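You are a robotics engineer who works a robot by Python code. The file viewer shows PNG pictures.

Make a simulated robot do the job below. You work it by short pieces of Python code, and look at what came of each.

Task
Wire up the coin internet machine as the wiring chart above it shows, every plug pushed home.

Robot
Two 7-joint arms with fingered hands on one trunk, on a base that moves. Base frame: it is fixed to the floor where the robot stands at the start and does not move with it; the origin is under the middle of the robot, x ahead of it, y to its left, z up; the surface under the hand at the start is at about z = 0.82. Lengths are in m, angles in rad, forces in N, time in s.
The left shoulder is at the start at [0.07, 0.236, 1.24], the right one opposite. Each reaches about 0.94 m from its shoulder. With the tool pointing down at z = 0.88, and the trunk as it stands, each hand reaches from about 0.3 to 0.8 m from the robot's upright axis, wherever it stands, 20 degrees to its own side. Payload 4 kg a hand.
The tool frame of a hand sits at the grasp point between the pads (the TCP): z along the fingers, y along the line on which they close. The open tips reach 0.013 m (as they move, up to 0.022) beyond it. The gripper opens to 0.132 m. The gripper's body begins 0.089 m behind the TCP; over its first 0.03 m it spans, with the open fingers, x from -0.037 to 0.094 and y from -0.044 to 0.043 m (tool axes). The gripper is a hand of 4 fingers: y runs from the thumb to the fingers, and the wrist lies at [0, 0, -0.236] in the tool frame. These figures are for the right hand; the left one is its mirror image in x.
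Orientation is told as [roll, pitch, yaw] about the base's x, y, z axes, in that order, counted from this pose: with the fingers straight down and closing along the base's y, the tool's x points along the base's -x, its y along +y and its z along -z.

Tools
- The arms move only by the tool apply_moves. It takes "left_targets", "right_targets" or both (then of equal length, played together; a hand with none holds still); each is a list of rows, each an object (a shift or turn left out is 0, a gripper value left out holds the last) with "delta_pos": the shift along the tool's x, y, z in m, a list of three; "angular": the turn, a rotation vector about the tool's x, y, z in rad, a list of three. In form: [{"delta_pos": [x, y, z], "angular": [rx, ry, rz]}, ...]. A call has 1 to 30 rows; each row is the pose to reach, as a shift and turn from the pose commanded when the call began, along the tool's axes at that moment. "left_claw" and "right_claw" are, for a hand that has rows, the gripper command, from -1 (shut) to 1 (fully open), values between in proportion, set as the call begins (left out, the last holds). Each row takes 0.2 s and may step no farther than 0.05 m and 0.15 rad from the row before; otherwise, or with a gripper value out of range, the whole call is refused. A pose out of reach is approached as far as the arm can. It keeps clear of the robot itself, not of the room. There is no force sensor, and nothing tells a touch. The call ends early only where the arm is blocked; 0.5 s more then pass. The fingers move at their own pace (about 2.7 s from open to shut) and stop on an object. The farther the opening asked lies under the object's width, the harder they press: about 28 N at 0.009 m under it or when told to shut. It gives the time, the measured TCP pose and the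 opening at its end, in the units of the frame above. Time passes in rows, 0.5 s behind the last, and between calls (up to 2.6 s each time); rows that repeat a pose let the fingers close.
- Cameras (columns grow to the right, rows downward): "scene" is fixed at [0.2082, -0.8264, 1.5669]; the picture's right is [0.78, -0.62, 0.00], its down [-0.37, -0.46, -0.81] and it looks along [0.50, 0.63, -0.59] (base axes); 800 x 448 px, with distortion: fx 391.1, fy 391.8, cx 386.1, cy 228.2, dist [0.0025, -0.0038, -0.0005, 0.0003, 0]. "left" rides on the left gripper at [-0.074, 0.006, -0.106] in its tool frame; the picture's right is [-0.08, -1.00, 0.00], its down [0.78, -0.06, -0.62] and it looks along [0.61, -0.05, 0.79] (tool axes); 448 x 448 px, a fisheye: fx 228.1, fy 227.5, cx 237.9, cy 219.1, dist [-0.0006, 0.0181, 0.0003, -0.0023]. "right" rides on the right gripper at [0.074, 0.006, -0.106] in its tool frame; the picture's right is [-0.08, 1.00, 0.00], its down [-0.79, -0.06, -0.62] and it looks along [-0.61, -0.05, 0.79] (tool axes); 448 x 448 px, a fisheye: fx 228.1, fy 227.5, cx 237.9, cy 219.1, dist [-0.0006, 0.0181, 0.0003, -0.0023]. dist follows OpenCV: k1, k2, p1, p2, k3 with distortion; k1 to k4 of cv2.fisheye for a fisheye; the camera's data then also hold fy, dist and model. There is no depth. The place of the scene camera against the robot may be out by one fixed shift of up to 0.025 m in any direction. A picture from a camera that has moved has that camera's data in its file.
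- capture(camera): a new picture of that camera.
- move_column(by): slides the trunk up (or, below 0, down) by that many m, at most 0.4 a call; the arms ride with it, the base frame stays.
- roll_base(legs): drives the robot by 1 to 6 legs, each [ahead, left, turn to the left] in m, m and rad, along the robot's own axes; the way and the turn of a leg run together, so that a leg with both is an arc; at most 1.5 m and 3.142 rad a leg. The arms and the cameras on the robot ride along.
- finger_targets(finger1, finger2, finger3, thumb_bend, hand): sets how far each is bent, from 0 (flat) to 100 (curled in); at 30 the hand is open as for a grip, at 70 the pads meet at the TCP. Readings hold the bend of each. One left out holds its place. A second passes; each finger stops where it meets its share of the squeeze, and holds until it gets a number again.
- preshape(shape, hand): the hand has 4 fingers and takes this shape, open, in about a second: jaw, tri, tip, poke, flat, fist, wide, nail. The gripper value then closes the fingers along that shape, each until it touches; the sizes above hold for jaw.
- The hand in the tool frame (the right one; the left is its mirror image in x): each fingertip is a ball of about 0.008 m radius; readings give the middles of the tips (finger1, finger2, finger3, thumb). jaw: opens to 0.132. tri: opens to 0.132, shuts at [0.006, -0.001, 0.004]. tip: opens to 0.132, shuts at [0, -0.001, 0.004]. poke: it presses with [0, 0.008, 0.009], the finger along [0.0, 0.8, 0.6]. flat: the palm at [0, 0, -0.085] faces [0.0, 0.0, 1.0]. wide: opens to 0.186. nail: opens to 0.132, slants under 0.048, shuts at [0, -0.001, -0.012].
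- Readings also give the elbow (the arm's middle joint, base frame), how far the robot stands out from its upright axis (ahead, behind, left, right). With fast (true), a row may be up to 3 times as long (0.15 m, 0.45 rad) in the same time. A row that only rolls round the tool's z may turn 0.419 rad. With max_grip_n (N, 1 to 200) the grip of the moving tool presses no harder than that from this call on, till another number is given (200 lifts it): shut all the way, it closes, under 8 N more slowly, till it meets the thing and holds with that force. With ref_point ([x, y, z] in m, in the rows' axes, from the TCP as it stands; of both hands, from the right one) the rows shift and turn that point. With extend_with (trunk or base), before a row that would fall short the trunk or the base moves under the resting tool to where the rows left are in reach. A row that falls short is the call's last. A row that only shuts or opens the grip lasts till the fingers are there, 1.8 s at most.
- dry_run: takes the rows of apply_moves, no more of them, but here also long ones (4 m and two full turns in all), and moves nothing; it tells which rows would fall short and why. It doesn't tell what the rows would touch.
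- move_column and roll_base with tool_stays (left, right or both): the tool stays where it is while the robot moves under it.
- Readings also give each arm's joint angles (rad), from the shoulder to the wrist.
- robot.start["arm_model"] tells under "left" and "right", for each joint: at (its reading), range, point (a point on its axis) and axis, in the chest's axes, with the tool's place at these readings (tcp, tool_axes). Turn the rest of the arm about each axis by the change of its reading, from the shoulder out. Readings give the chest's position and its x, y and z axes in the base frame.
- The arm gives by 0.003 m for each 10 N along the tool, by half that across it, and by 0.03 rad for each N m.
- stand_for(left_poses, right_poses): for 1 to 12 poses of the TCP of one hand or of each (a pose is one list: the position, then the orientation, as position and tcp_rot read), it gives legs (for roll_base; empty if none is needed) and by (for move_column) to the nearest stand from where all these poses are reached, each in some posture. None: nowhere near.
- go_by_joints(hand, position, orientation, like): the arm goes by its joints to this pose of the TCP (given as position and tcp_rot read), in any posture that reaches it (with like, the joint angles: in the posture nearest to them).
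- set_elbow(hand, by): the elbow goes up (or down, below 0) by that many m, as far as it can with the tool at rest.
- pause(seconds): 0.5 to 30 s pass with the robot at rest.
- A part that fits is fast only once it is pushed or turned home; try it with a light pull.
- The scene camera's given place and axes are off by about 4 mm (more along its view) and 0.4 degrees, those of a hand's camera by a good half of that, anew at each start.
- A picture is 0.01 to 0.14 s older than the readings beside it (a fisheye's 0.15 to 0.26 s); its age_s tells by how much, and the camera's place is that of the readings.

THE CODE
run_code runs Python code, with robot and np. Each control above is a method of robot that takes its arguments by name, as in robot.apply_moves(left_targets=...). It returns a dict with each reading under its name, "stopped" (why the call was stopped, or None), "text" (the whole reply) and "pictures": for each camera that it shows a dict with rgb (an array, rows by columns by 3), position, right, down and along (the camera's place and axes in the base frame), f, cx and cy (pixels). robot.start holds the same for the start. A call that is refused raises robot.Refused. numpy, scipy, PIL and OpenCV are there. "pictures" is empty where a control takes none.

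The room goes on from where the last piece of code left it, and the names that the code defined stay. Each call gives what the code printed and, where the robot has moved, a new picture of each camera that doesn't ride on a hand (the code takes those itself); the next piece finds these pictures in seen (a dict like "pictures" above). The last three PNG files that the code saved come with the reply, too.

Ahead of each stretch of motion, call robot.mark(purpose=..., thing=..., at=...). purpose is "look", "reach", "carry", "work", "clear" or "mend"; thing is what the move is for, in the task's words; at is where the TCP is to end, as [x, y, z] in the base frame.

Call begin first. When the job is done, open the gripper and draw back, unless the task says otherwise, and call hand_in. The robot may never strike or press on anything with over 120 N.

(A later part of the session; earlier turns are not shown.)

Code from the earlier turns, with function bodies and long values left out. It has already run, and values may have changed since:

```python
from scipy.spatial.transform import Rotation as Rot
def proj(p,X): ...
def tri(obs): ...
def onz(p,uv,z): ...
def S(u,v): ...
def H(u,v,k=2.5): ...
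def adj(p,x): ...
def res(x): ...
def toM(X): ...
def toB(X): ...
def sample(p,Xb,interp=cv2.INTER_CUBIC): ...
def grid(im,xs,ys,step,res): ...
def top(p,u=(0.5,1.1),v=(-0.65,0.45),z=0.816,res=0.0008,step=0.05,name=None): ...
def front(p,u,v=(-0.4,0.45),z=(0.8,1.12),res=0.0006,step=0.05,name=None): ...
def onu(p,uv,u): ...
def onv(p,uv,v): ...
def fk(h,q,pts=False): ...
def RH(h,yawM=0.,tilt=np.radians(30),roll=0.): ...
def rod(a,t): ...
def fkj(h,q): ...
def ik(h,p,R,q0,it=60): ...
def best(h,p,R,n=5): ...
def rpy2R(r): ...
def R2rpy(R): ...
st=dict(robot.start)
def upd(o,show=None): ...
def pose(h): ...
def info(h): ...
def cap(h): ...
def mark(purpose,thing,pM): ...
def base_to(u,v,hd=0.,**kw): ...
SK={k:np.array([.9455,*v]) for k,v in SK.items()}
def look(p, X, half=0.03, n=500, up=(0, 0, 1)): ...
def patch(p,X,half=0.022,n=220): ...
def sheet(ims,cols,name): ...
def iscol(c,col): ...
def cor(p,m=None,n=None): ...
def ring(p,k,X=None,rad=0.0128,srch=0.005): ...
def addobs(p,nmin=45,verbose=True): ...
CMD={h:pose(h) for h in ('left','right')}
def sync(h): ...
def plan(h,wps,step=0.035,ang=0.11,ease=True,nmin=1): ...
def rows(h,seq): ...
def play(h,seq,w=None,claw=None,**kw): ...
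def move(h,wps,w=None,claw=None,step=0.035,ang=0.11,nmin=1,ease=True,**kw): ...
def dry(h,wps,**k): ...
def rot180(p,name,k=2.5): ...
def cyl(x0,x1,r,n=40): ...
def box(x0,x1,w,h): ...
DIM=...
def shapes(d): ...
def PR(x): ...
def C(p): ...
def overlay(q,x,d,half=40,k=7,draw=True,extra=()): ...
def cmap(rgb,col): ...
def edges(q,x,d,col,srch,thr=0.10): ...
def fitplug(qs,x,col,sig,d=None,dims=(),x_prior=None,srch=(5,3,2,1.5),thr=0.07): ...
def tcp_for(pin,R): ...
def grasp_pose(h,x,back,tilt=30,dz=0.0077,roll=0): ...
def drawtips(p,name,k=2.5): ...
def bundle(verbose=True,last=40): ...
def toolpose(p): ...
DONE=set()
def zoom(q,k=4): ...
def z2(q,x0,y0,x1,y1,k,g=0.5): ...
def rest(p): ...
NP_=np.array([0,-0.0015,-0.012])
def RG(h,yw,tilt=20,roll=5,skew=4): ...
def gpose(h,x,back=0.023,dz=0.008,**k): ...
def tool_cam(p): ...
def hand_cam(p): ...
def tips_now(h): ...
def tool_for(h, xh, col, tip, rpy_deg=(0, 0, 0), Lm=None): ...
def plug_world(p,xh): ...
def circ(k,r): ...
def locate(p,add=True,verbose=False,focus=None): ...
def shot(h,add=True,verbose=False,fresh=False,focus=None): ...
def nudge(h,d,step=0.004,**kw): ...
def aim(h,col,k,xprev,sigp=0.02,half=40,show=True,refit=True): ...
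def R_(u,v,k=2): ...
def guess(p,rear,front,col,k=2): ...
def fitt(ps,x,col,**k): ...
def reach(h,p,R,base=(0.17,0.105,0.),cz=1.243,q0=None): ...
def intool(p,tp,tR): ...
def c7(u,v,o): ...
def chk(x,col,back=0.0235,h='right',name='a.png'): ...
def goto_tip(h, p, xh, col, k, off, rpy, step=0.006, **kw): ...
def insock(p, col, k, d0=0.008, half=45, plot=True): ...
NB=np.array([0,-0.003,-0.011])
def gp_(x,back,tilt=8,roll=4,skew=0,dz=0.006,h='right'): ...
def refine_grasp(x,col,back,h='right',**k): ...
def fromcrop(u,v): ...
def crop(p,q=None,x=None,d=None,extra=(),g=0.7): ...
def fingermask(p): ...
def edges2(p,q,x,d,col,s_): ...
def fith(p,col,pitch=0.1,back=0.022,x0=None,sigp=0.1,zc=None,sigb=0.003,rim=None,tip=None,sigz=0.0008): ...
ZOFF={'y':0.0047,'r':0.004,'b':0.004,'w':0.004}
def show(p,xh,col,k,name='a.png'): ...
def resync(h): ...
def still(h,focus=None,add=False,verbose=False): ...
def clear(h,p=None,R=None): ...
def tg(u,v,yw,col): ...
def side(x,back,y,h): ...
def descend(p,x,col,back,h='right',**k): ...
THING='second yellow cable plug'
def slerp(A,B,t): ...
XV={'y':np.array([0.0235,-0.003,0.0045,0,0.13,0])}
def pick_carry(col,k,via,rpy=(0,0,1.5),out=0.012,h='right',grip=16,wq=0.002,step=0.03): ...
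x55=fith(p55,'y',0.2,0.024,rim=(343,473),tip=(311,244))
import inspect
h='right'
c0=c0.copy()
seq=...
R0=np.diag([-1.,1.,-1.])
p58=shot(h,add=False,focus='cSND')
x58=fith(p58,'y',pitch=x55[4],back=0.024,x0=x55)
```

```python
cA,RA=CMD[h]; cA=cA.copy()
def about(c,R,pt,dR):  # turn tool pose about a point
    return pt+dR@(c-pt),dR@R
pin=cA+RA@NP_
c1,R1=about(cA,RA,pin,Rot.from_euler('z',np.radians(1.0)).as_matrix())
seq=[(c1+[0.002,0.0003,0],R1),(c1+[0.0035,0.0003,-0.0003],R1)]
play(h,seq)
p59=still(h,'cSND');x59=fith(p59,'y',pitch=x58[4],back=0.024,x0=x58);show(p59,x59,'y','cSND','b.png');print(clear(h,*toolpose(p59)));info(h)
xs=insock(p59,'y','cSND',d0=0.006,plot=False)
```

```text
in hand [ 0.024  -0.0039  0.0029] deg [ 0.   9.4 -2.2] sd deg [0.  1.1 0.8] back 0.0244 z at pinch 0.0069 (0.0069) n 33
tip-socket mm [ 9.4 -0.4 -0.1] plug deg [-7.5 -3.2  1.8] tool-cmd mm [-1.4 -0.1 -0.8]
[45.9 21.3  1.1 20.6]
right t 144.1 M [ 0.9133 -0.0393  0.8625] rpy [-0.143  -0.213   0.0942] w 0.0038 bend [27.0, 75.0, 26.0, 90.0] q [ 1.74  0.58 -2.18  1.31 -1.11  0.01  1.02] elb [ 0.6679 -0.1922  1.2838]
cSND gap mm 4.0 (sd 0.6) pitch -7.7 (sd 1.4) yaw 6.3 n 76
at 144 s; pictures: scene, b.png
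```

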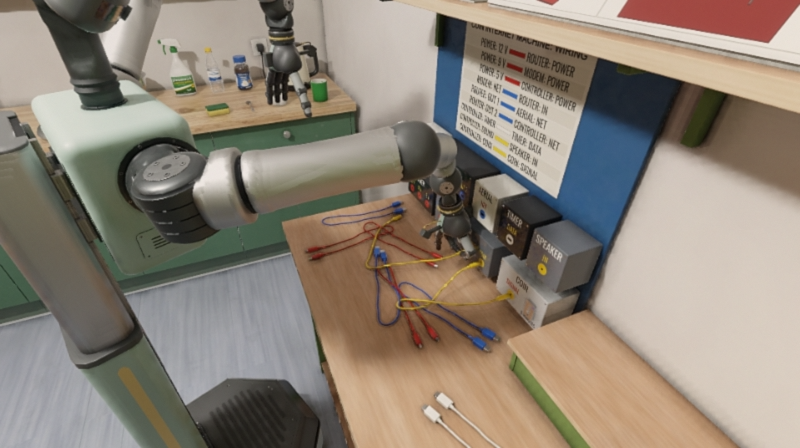

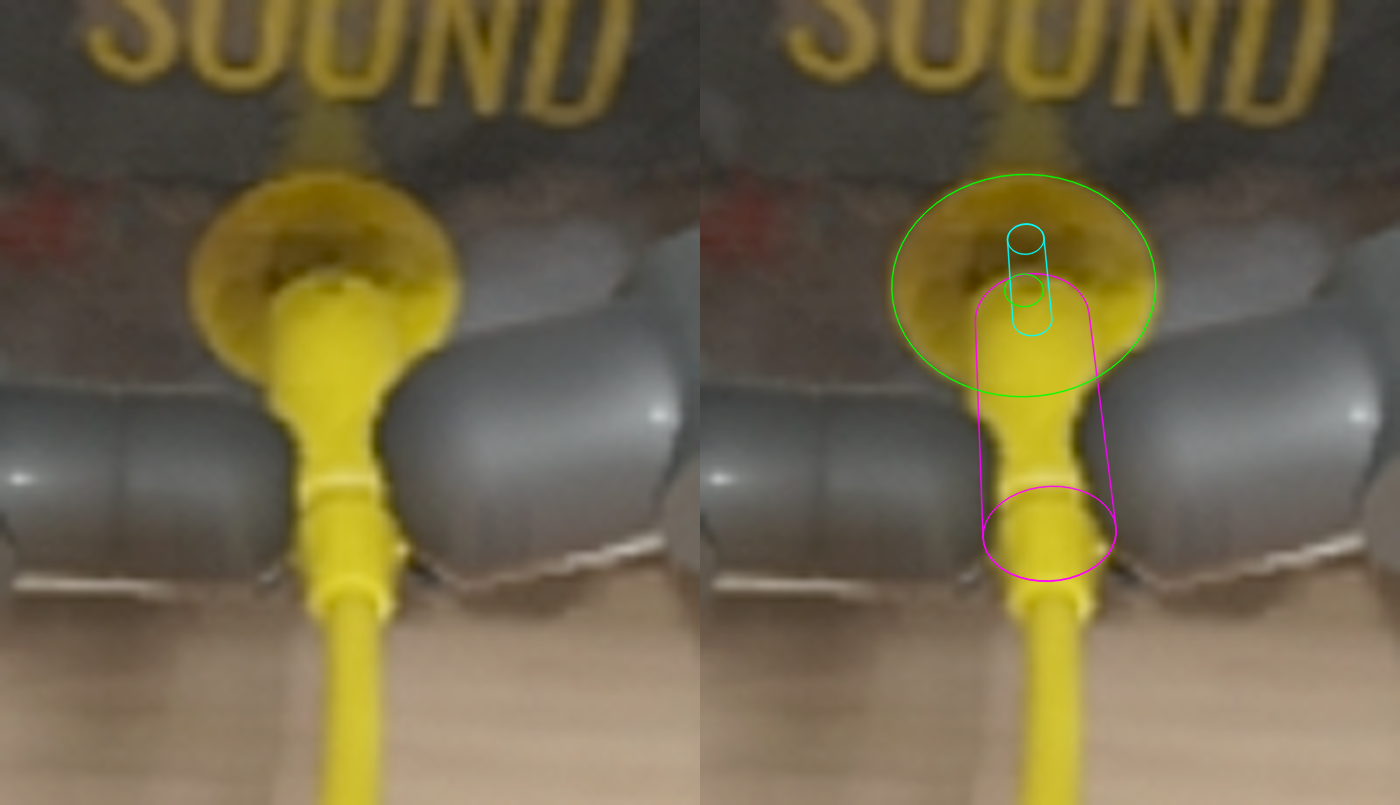

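```python
cA,RA=CMD[h]; cA=cA.copy()
pin=cA+RA@NP_
c1,R1=about(cA,RA,pin,Rot.from_euler('z',np.radians(1.5)).as_matrix())
c2,R2=about(cA,RA,pin,Rot.from_euler('z',np.radians(3)).as_matrix())
seq=[(c1+[0.001,0.0005,0.0008],R1),(c2+[0.003,0.0008,0.0012],R2),(c2+[0.0045,0.0008,0.0012],R2)]
play(h,seq)
p60=still(h,'cSND');x60=fith(p60,'y',pitch=x59[4],back=0.024,x0=x59);show(p60,x60,'y','cSND','b.png');print(clear(h,*toolpose(p60)));info(h)
xs=insock(p60,'y','cSND',d0=0.002,plot=False)
```

```text
in hand [ 0.0242 -0.0051  0.0016] deg [-0.  12.  -4.3] sd deg [0.  1.1 0.8] back 0.0249 z at pinch 0.0068 (0.0069) n 35
tip-socket mm [12.2 -0.2 -1. ] plug deg [-7.1 -1.   2.4] tool-cmd mm [-3.7 -0.9 -1.4]
[47.4 19.6  3.  17.9]
right t 145.9 M [ 0.9168 -0.0371  0.8631] rpy [-0.144  -0.213   0.1452] w 0.0042 bend [27.0, 75.0, 26.0, 90.0] q [ 1.74  0.59 -2.18  1.31 -1.1   0.01  0.96] elb [ 0.6707 -0.1962  1.2846]
cSND gap mm 2.8 (sd 0.6) pitch 0.5 (sd 1.1) yaw 4.7 n 68
at 146 s; pictures: scene, b.png
```

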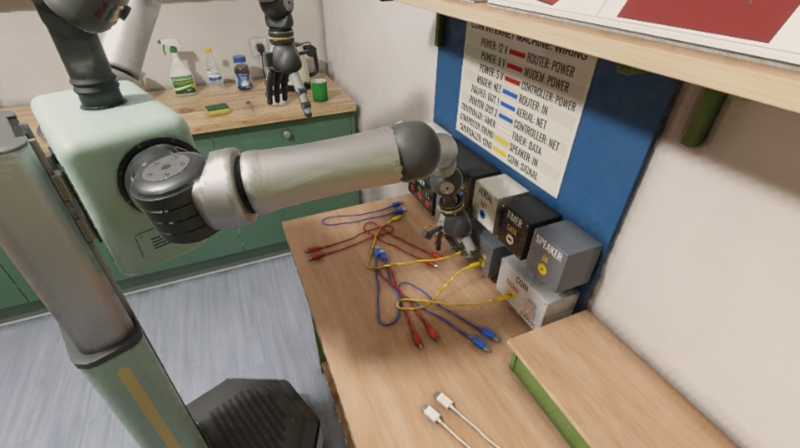

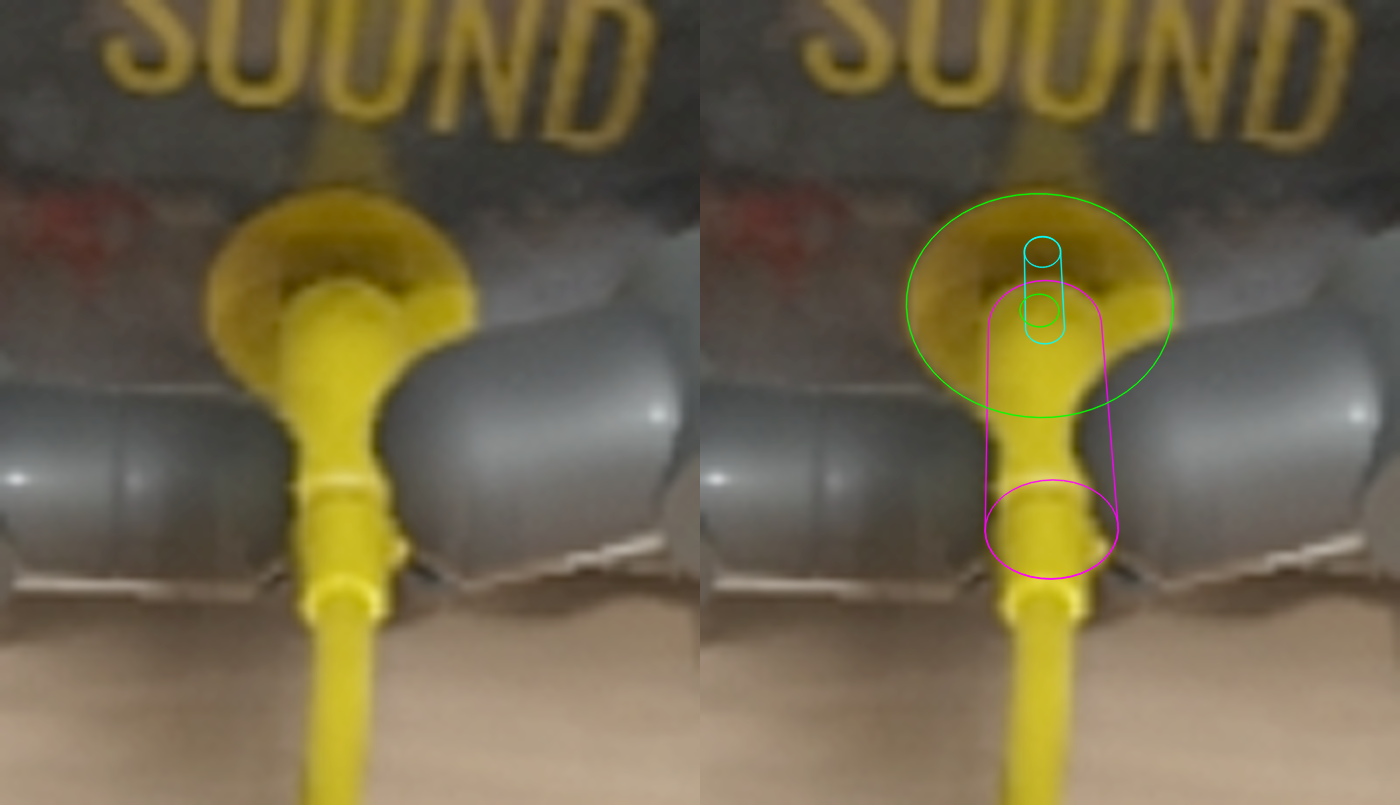

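```python
cA,RA=CMD[h]; cA=cA.copy()
seq=[(cA+[0.0015,0.0003,0.0003],RA),(cA+[0.0025,0.0003,0.0003],RA)]
play(h,seq)
p61=still(h,'cSND');x61=fith(p61,'y',pitch=x60[4],back=0.024,x0=x60);show(p61,x61,'y','cSND','b.png');print(clear(h,*toolpose(p61)));info(h)
xs=insock(p61,'y','cSND',d0=0.002,plot=False)
for p in (p58,p59,p60,p61):
    tp,tR=toolpose(p);print((tp+tR@NP_-SK['cSND'])*1000)
```

```text
in hand [ 0.024  -0.0049  0.0019] deg [ 0.  11.7 -3.5] sd deg [0.  1.9 1. ] back 0.0246 z at pinch 0.0069 (0.0069) n 34
tip-socket mm [15.1  0.3 -0.7] plug deg [-7.3 -1.1  3.1] tool-cmd mm [-3.1 -1.  -1.6]
[44.2 16.5 -0.3 14.7]
right t 147.3 M [ 0.9194 -0.0373  0.8647] rpy [-0.145  -0.214   0.1442] w 0.0042 bend [27.0, 75.0, 26.0, 90.0] q [ 1.74  0.58 -2.18  1.29 -1.1   0.02  0.96] elb [ 0.6714 -0.1926  1.2813]
cSND gap mm -0.6 (sd 0.5) pitch -4.9 (sd 1.1) yaw 6.1 n 70
[-31.5982   0.6604   3.1238]
[-29.1073   0.5089   2.5713]
[-26.943    0.58     3.1233]
[-23.8043   0.7392   3.2141]
at 147 s; pictures: scene, b.png
```

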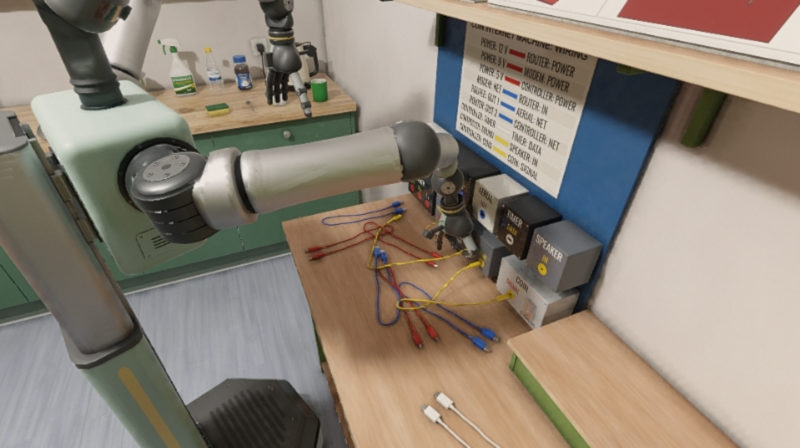

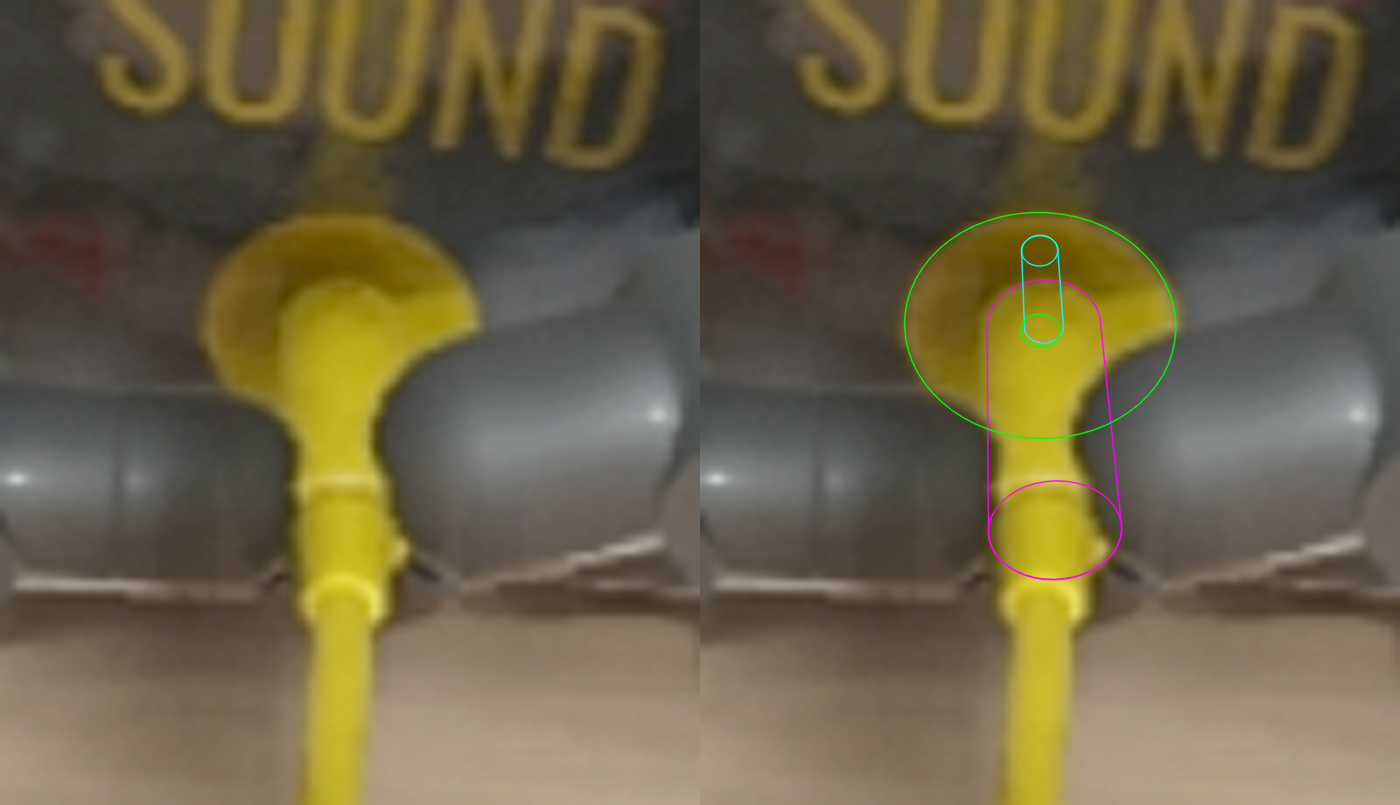

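```python
cA,RA=CMD[h]; cA=cA.copy()
pin=cA+RA@NP_
c1,R1=about(cA,RA,pin,Rot.from_euler('z',np.radians(1.5)).as_matrix())
seq=[(c1+[0.0005,0.0,0.0],R1),(c1+[0.002,0.0,0.0],R1)]
play(h,seq)
p62=still(h,'cSND');x62=fith(p62,'y',pitch=x61[4],back=0.024,x0=x61);show(p62,x62,'y','cSND','b.png');print(clear(h,*toolpose(p62)));info(h)
xs=insock(p62,'y','cSND',d0=0.000,plot=False)
for p in (p61,p62):
    tp,tR=toolpose(p);print((tp+tR@NP_-SK['cSND'])*1000)
```

```text
in hand [ 0.0236 -0.0047  0.0018] deg [ 0.  12.9 -4. ] sd deg [0.  1.4 0.7] back 0.0243 z at pinch 0.0072 (0.0071) n 35
tip-socket mm [15.   0.6 -1. ] plug deg [-7.3  0.1  3.9] tool-cmd mm [-4.8 -1.8 -1.3]
[45.6 16.7  1.4 14.1]
right t 148.3 M [ 0.9199 -0.0388  0.8643] rpy [-0.148  -0.21    0.1702] w 0.0035 bend [27.0, 75.0, 26.0, 90.0] q [ 1.74  0.58 -2.19  1.29 -1.09  0.02  0.93] elb [ 0.6688 -0.1926  1.2826]
cSND gap mm -0.7 (sd 0.5) pitch -2.5 (sd 0.9) yaw 2.4 n 60
[-23.8043   0.7392   3.2141]
[-23.4495   0.0595   3.5249]
at 148 s; pictures: scene, b.png
```

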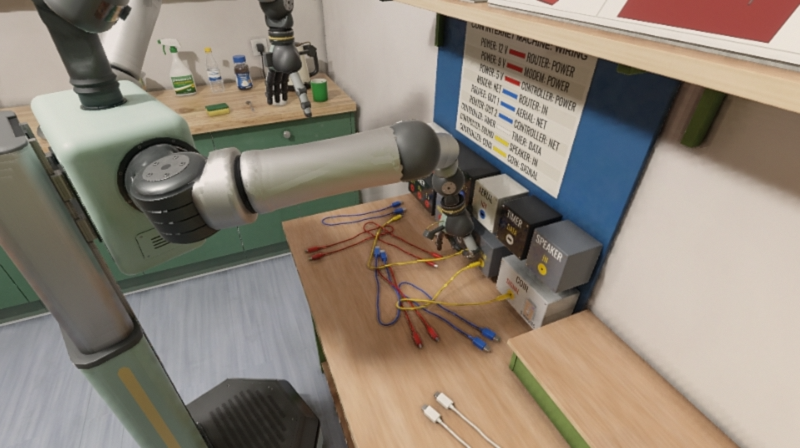

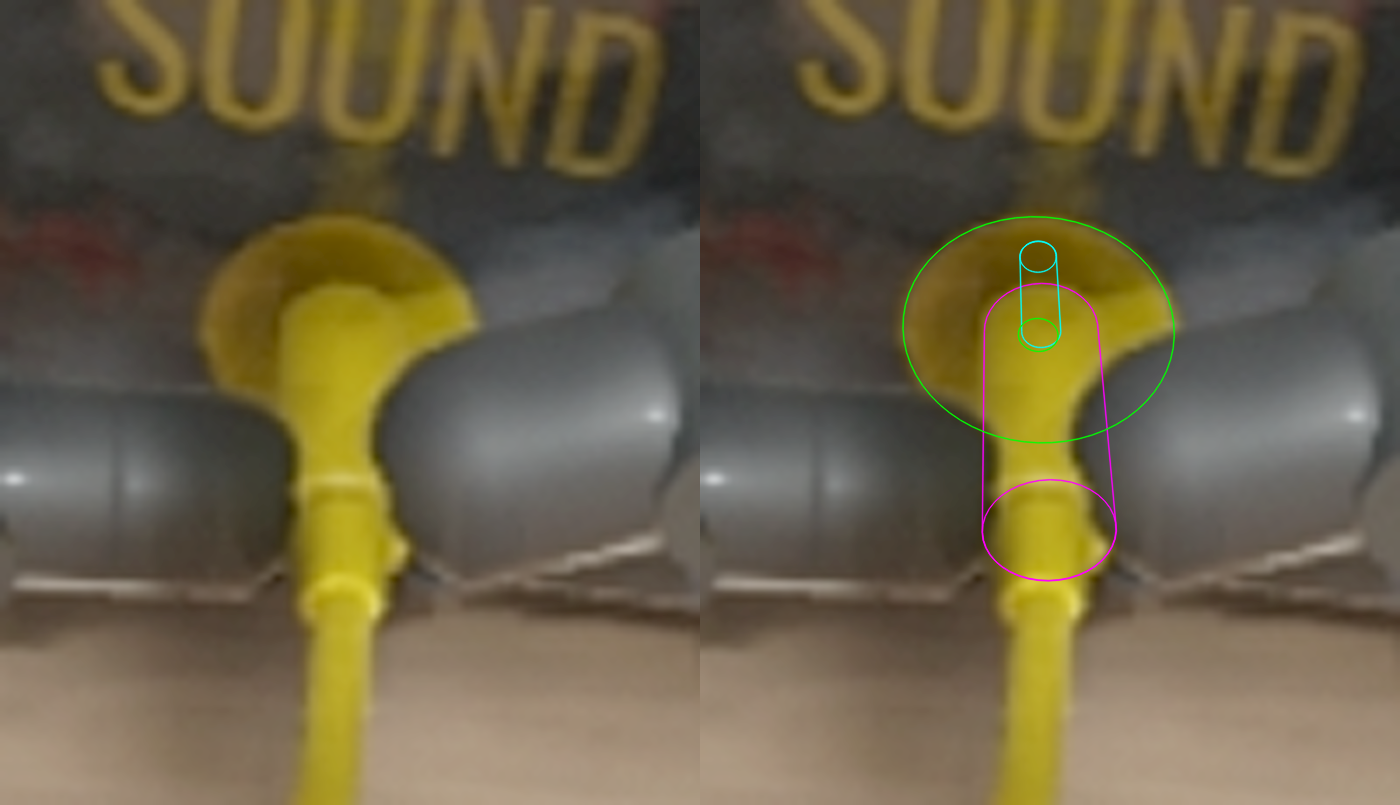

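```python
cA,RA=CMD[h]; cA=cA.copy()
play(h,[(cA+[-0.004,-0.0008,-0.0005],RA),(cA+[-0.007,-0.0012,-0.001],RA)])
p63=still(h,'cSND');x63=fith(p63,'y',pitch=x62[4],back=0.024,x0=x62);show(p63,x63,'y','cSND','b.png');print(clear(h,*toolpose(p63)));info(h)
xs=insock(p63,'y','cSND',d0=0.000,plot=False)
for p in (p62,p63):
    tp,tR=toolpose(p);print((tp+tR@NP_-SK['cSND'])*1000)
rot180(p63,'a.png',2)
xc=insock(p63,'y','cCOIN',d0=0.006,plot=False)
```

```text
in hand [ 0.0236 -0.0048  0.0024] deg [ 0.  11.5 -5. ] sd deg [0.  1.7 1.3] back 0.0242 z at pinch 0.0072 (0.0071) n 34
tip-socket mm [14.5  0.2 -0. ] plug deg [-6.9 -1.4  3.1] tool-cmd mm [ 1.8 -0.7 -0.3]
[46.1 17.1  1.8 14.5]
right t 149.5 M [ 0.92   -0.0382  0.8633] rpy [-0.144  -0.212   0.1692] w 0.0033 bend [27.0, 74.0, 26.0, 90.0] q [ 1.75  0.59 -2.18  1.31 -1.09  0.01  0.94] elb [ 0.6678 -0.1994  1.2835]
cSND gap mm -1.0 (sd 0.5) pitch -3.8 (sd 1.0) yaw 2.0 n 65
[-23.4495   0.0595   3.5249]
[-23.8849  -0.1285   3.5167]
cCOIN gap mm 7.4 (sd 0.7) pitch 1.8 (sd 1.2) yaw -2.5 n 80
at 150 s; pictures: scene, b.png, a.png
```

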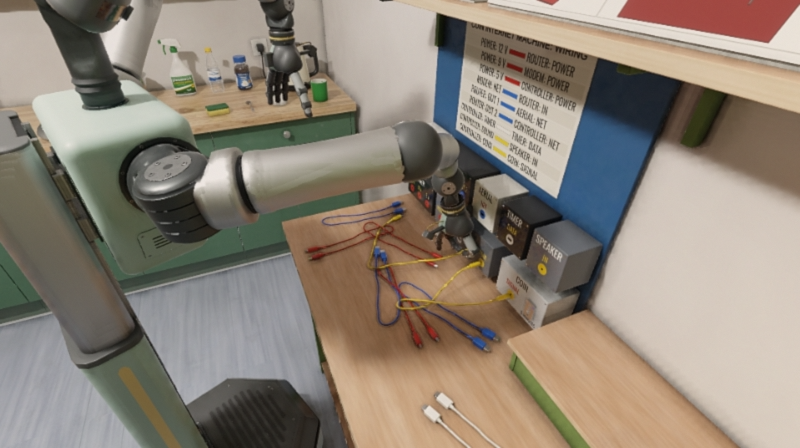

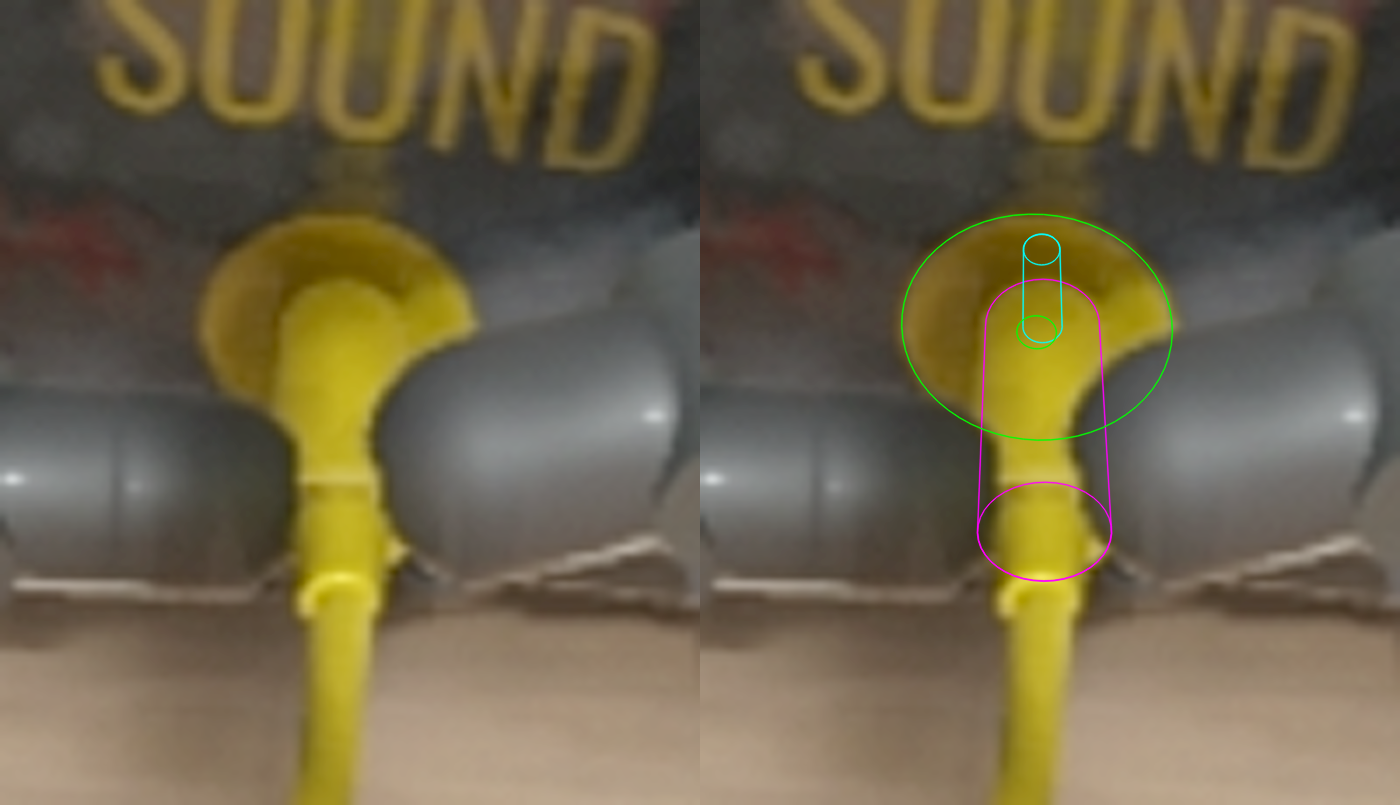

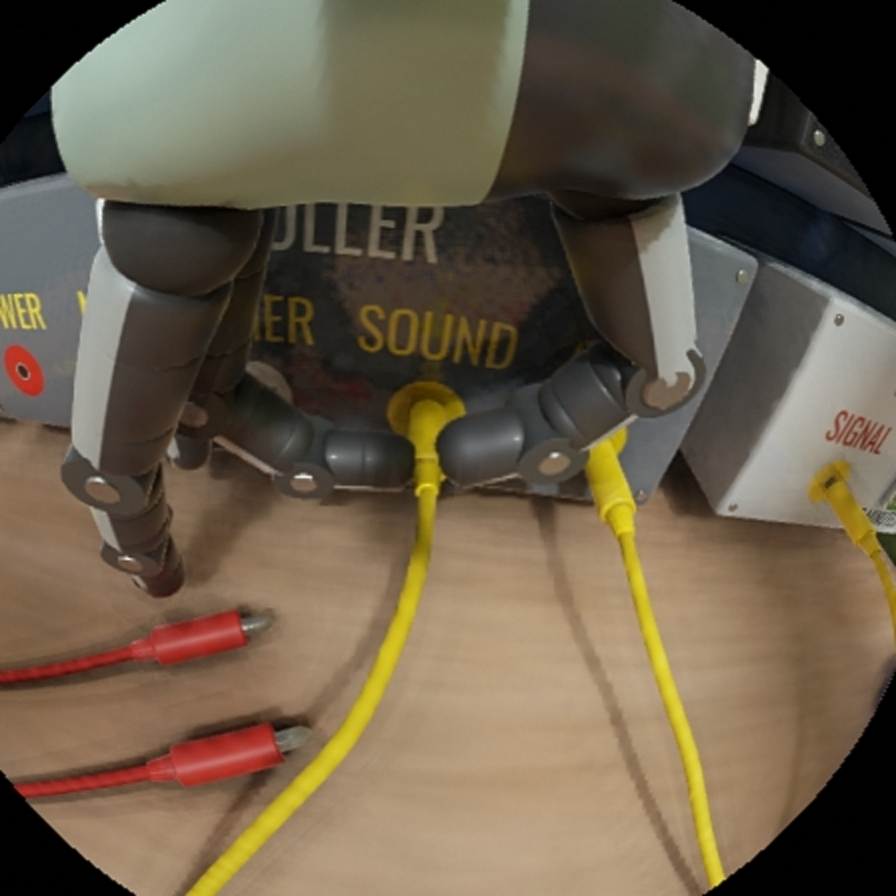

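```python
print(np.array(st['right_fingertips']))
BASE=(0.179,0.055,0.35)
def xhand(back,pitch,skew,zc=0.0072,y=-0.003):
    R=Rot.from_euler('xyz',np.radians([0,pitch,skew])).as_matrix()
    return np.r_[np.array([0,y,zc])+R[:,0]*back,0,np.radians(pitch),np.radians(skew)]
xg=xhand(0.0245,9,-7.5)
for k,gap in (('cCOIN',0.0),('coin',0.0)):
  for roll in (0,10,20,28):
    pt,Rt=tool_for(h,xg,'y',SK[k]+[0.013-gap,0,0],(roll,0,0))
    T=pt+np.array(st['right_fingertips'])@Rt.T
    print(k,roll,clear(h,pt,Rt),'f1,f3 rel',((T[[0,2]]-SK[k])*1000).round(0).tolist(),reach(h,pt,Rt,BASE))
print(st['chest_position'] if 'chest_position' in st else [k for k in st if 'chest' in k])
```

```text
[[ 0.0237  0.0772  0.0036]
 [ 0.      0.009  -0.0109]
 [-0.0223  0.078   0.0039]
 [ 0.     -0.013  -0.0128]]
cCOIN 0 [48.7 18.7  3.7 16.1] f1,f3 rel [[-56.0, 76.0, -16.0], [-11.0, 83.0, -9.0]] (array([ 1.58,  0.78, -1.83,  1.21, -1.23, -0.02,  0.66]), np.float64(0.0), np.float64(0.24), array([ 0.65, -0.26,  1.24]))
cCOIN 10 [48.7 18.7  3.7 16.1] f1,f3 rel [[-56.0, 78.0, -2.0], [-11.0, 84.0, 5.0]] (array([ 1.5 ,  0.89, -1.71,  1.24, -1.15,  0.05,  0.6 ]), np.float64(0.0), np.float64(0.32), array([ 0.64, -0.29,  1.22]))
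cCOIN 20 [48.7 18.7  3.7 16.1] f1,f3 rel [[-56.0, 77.0, 11.0], [-11.0, 81.0, 20.0]] (array([ 1.41,  0.98, -1.59,  1.25, -1.07,  0.15,  0.54]), np.float64(0.0), np.float64(0.4), array([ 0.62, -0.32,  1.21]))
cCOIN 28 [48.7 18.7  3.7 16.1] f1,f3 rel [[-56.0, 75.0, 22.0], [-11.0, 78.0, 31.0]] (array([ 1.33,  1.03, -1.51,  1.24, -1.  ,  0.26,  0.5 ]), np.float64(0.0), np.float64(0.47), array([ 0.61, -0.34,  1.2 ]))
coin 0 [48.7 18.7  3.7 16.1] f1,f3 rel [[-56.0, 76.0, -16.0], [-11.0, 83.0, -9.0]] (array([ 1.54,  1.  , -1.76,  1.19, -1.23, -0.02,  0.42]), np.float64(0.0), np.float64(0.24), array([ 0.62, -0.33,  1.23]))
coin 10 [48.7 18.7  3.7 16.1] f1,f3 rel [[-56.0, 78.0, -2.0], [-11.0, 84.0, 5.0]] (array([ 1.48,  1.08, -1.68,  1.17, -1.17,  0.12,  0.35]), np.float64(0.0), np.float64(0.3), array([ 0.6 , -0.35,  1.22]))
coin 20 [48.7 18.7  3.7 16.1] f1,f3 rel [[-56.0, 77.0, 11.0], [-11.0, 81.0, 20.0]] (array([ 1.41,  1.12, -1.61,  1.12, -1.1 ,  0.28,  0.29]), np.float64(0.0), np.float64(0.36), array([ 0.59, -0.36,  1.21]))
coin 28 [48.7 18.7  3.7 16.1] f1,f3 rel [[-56.0, 75.0, 22.0], [-11.0, 78.0, 31.0]] (array([ 1.36,  1.14, -1.57,  1.06, -1.05,  0.43,  0.25]), np.float64(0.0), np.float64(0.42), array([ 0.58, -0.37,  1.21]))
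['chest position', 'chest axes']
at 150 s; pictures: none, as the robot has not moved
```

```python
cA,RA=CMD[h]; cA=cA.copy()
mark('clear',THING,cA+[0,0,0.022])
play(h,[(cA+[0.0008,0,0],RA)],w=0.016)
DONE.add('cSND')
THING='yellow plug in controller COIN'
pt,Rt=tool_for(h,xg,'y',SK['cCOIN']+[0.013-0.007,0,0],(10,0,0))
pt=pt-[0.0013,0,0]
mark('mend',THING,pt)
move(h,[(cA+[-0.002,0,0.014],None),(cA+[-0.005,-0.012,0.026],slerp(RA,Rt,0.3)),(pt+[0,0.004,0.024],Rt),(pt+[0,0,0.017],Rt)],w=0.02,step=0.014,ang=0.09)
p64=still(h,add=True,verbose=True);rot180(p64,'b.png',2);info(h)
xc=insock(p64,'y','cCOIN',d0=0.007);xs=insock(p64,'y','cSND',d0=0.0,plot=False)
print((toolpose(p64)[0]-CMD[h][0])*1000)
```

```text
rings [('cTIM', 71, 0.0122)] n [ 0.     -0.0003 -0.0002 -0.0005  0.0003 -0.0004]
right t 154.1 M [ 0.9095 -0.0902  0.8834] rpy [ 0.156  -0.178   0.1102] w 0.0193 bend [1.0, 70.0, 1.0, 53.0] q [ 1.78  0.91 -2.11  1.4  -0.98  0.18  0.77] elb [ 0.6348 -0.2977  1.2808]
cCOIN gap mm 7.3 (sd 0.6) pitch 2.3 (sd 1.2) yaw 1.5 n 90
cSND gap mm 2.0 (sd 1.1) pitch 3.0 (sd 2.5) yaw 2.5 n 32
[ 1.2961 -0.2402  0.7545]
at 154 s; pictures: scene, b.png, a.png
```

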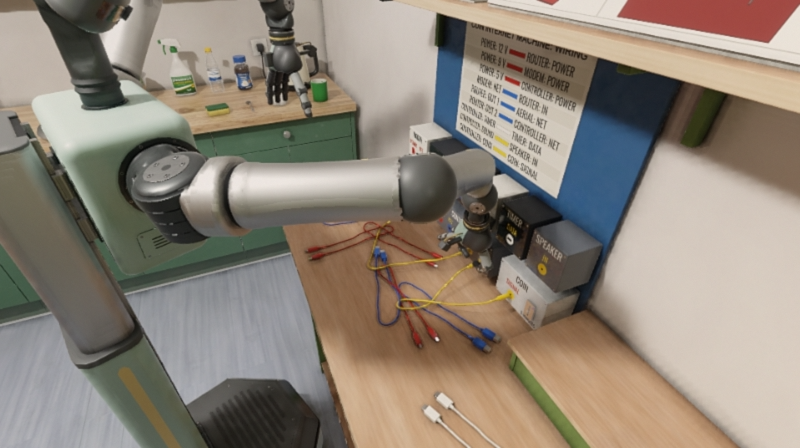

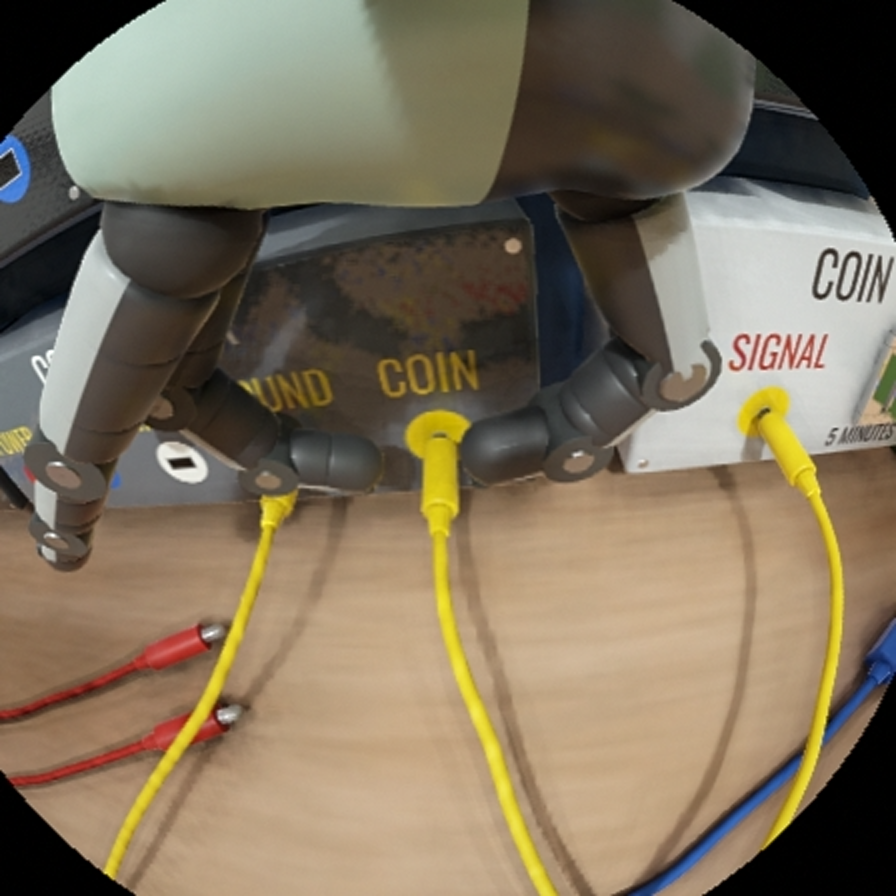

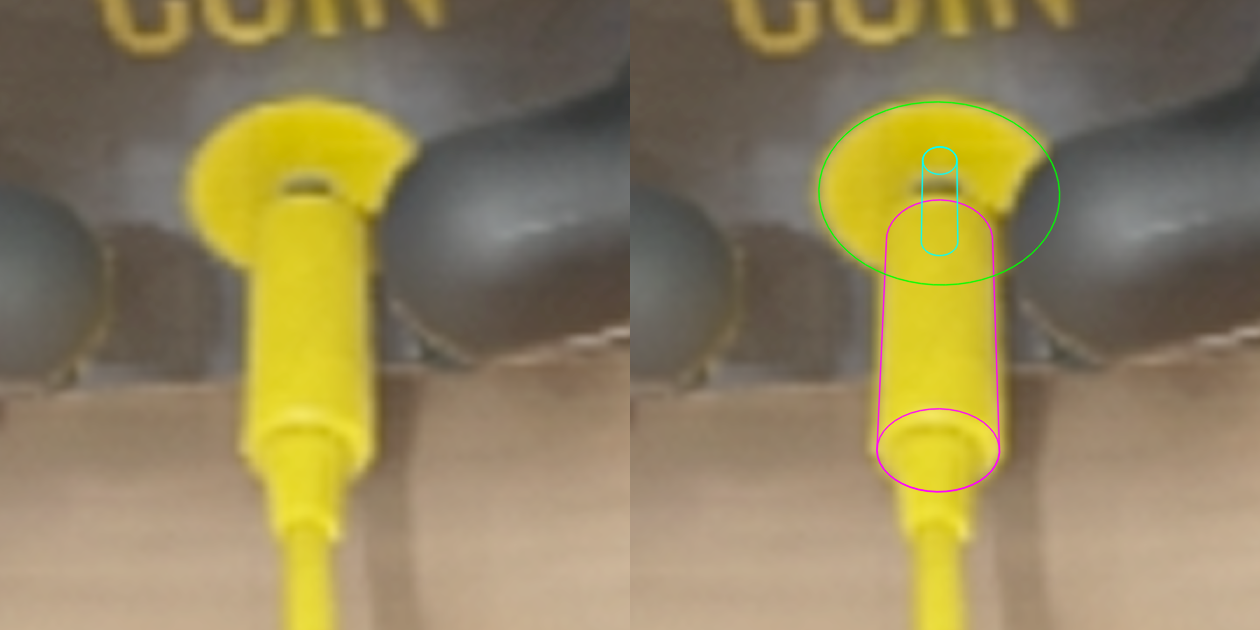

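```python
def regrip(p,xw,col,xh,roll,wopen=0.016,grip=28,wq=0.0,h='right'):
    tp,tR=toolpose(p);off=tp-CMD[h][0]
    tip=xw[:3]+PR(xw)@[DIM[col]['Lm'],0,0]
    pt,Rt=tool_for(h,xh,col,tip,(0,0,0));Rr=PR(np.r_[0,0,0,np.radians(roll),xw[4],xw[5]])
    pt=tip+Rr@(pt-tip);Rt=Rr@Rt
    Rn=Rt@tR.T@CMD[h][1];pn=pt-off
    move(h,[(pn+[0,0,0.006],Rn),(pn,Rn)],step=0.008,w=wopen)
    play(h,[CMD[h]],w=wq,max_grip_n=grip)
xw=xc.copy();xw[4]=np.radians(1.0);xw[5]=np.radians(0.5)
regrip(p64,xw,'y',xg,10)
p65=still(h);x65=fith(p65,'y',pitch=np.radians(9),back=0.0245,x0=xg);show(p65,x65,'y','cCOIN','b.png');print(clear(h,*toolpose(p65)));info(h)
xs=insock(p65,'y','cCOIN',d0=0.007,plot=False)
tp,tR=toolpose(p65);print((tp+tR@NP_-SK['cCOIN'])*1000)
```

```text
in hand [ 0.0282 -0.0055  0.0003] deg [ 0.  12.6 -5.7] sd deg [0.  3.1 0.8] back 0.0291 z at pinch 0.0066 (0.0065) n 52
tip-socket mm [ 9.6  2.1 -3. ] plug deg [9.7 4.2 2.4] tool-cmd mm [0.9 0.1 0.3]
[57.6 27.2 11.4 24. ]
right t 157.2 M [ 0.9083 -0.09    0.8668] rpy [ 0.155  -0.159   0.1062] w 0.0024 bend [21.0, 74.0, 23.0, 89.0] q [ 1.74  0.89 -2.11  1.36 -0.96  0.19  0.76] elb [ 0.6402 -0.2943  1.2723]
cCOIN gap mm 5.3 (sd 0.6) pitch -3.0 (sd 1.5) yaw -0.4 n 70
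[-33.1146   0.4541   5.5449]
at 157 s; pictures: scene, b.png
```

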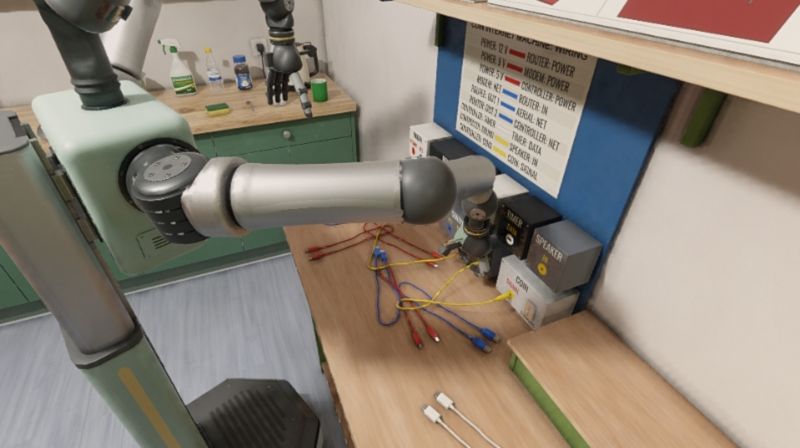

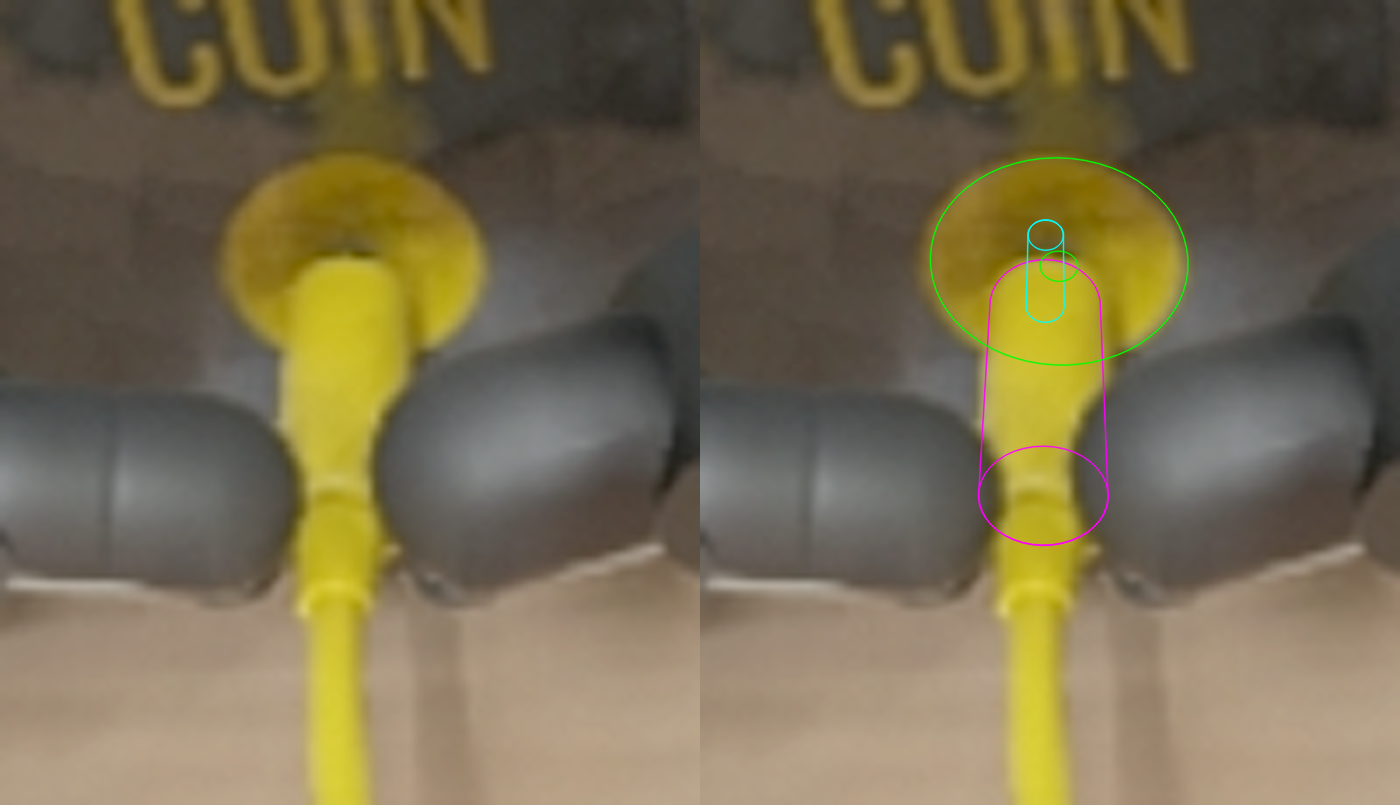

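```python
DONE.discard('cCOIN')
p65=shot(h,add=False,focus='cCOIN');x65=fith(p65,'y',pitch=np.radians(9),back=0.0245,x0=xg,rim=(335,482));show(p65,x65,'y','cCOIN','a.png')
def rel(p,k):
    tp,tR=toolpose(p);return ((tp+tR@NP_-SK[k])*1000).round(1)
print(rel(p65,'cCOIN'))
cA,RA=CMD[h]; cA=cA.copy();pin=cA+RA@NP_
def yawed(deg,d): 
    c,R=about(cA,RA,pin,Rot.from_euler('z',np.radians(deg)).as_matrix());return (c+np.array(d)/1000,R)
mark('work',THING,cA+[0.008,0,0])
play(h,[yawed(0,[2.5,0,-0.3]),yawed(0.7,[5,0.4,-0.8]),yawed(1.5,[7,-0.3,-0.3]),yawed(1.5,[8.5,0,-0.6])])
p66=still(h,'cCOIN');x66=fith(p66,'y',pitch=x65[4],back=0.0245,x0=x65);show(p66,x66,'y','cCOIN','b.png');print(clear(h,*toolpose(p66)));info(h)
xs=insock(p66,'y','cCOIN',d0=0.003,plot=False);print(rel(p66,'cCOIN'))
```

```text
in hand [ 0.0254 -0.0053  0.0032] deg [-0.   6.7 -6.5] sd deg [0.  0.6 0.7] back 0.0259 z at pinch 0.0062 (0.0065) n 55
tip-socket mm [6.8 0.5 0.6] plug deg [ 9.8 -1.5  0.8] tool-cmd mm [ 1.1 -0.5  0.1]
[-32.9  -0.2   5.4]
in hand [ 0.0303 -0.0057 -0.0007] deg [ 0.  13.5 -6.8] sd deg [0.  2.7 0.8] back 0.0315 z at pinch 0.0066 (0.0068) n 48
tip-socket mm [15.4  2.2 -5.3] plug deg [10.1  5.6  3.2] tool-cmd mm [-4.1 -1.1 -0.3]
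[54.7 23.9  9.3 20.2]
right t 158.9 M [ 0.9123 -0.0915  0.865 ] rpy [ 0.16   -0.153   0.1362] w 0.0022 bend [27.0, 74.0, 26.0, 89.0] q [ 1.73  0.87 -2.12  1.32 -0.96  0.22  0.72] elb [ 0.643  -0.2867  1.2739]
cCOIN gap mm 2.0 (sd 0.5) pitch -5.2 (sd 1.3) yaw 0.1 n 72
[-29.5  -0.7   4.4]
at 159 s; pictures: scene, a.png, b.png
```

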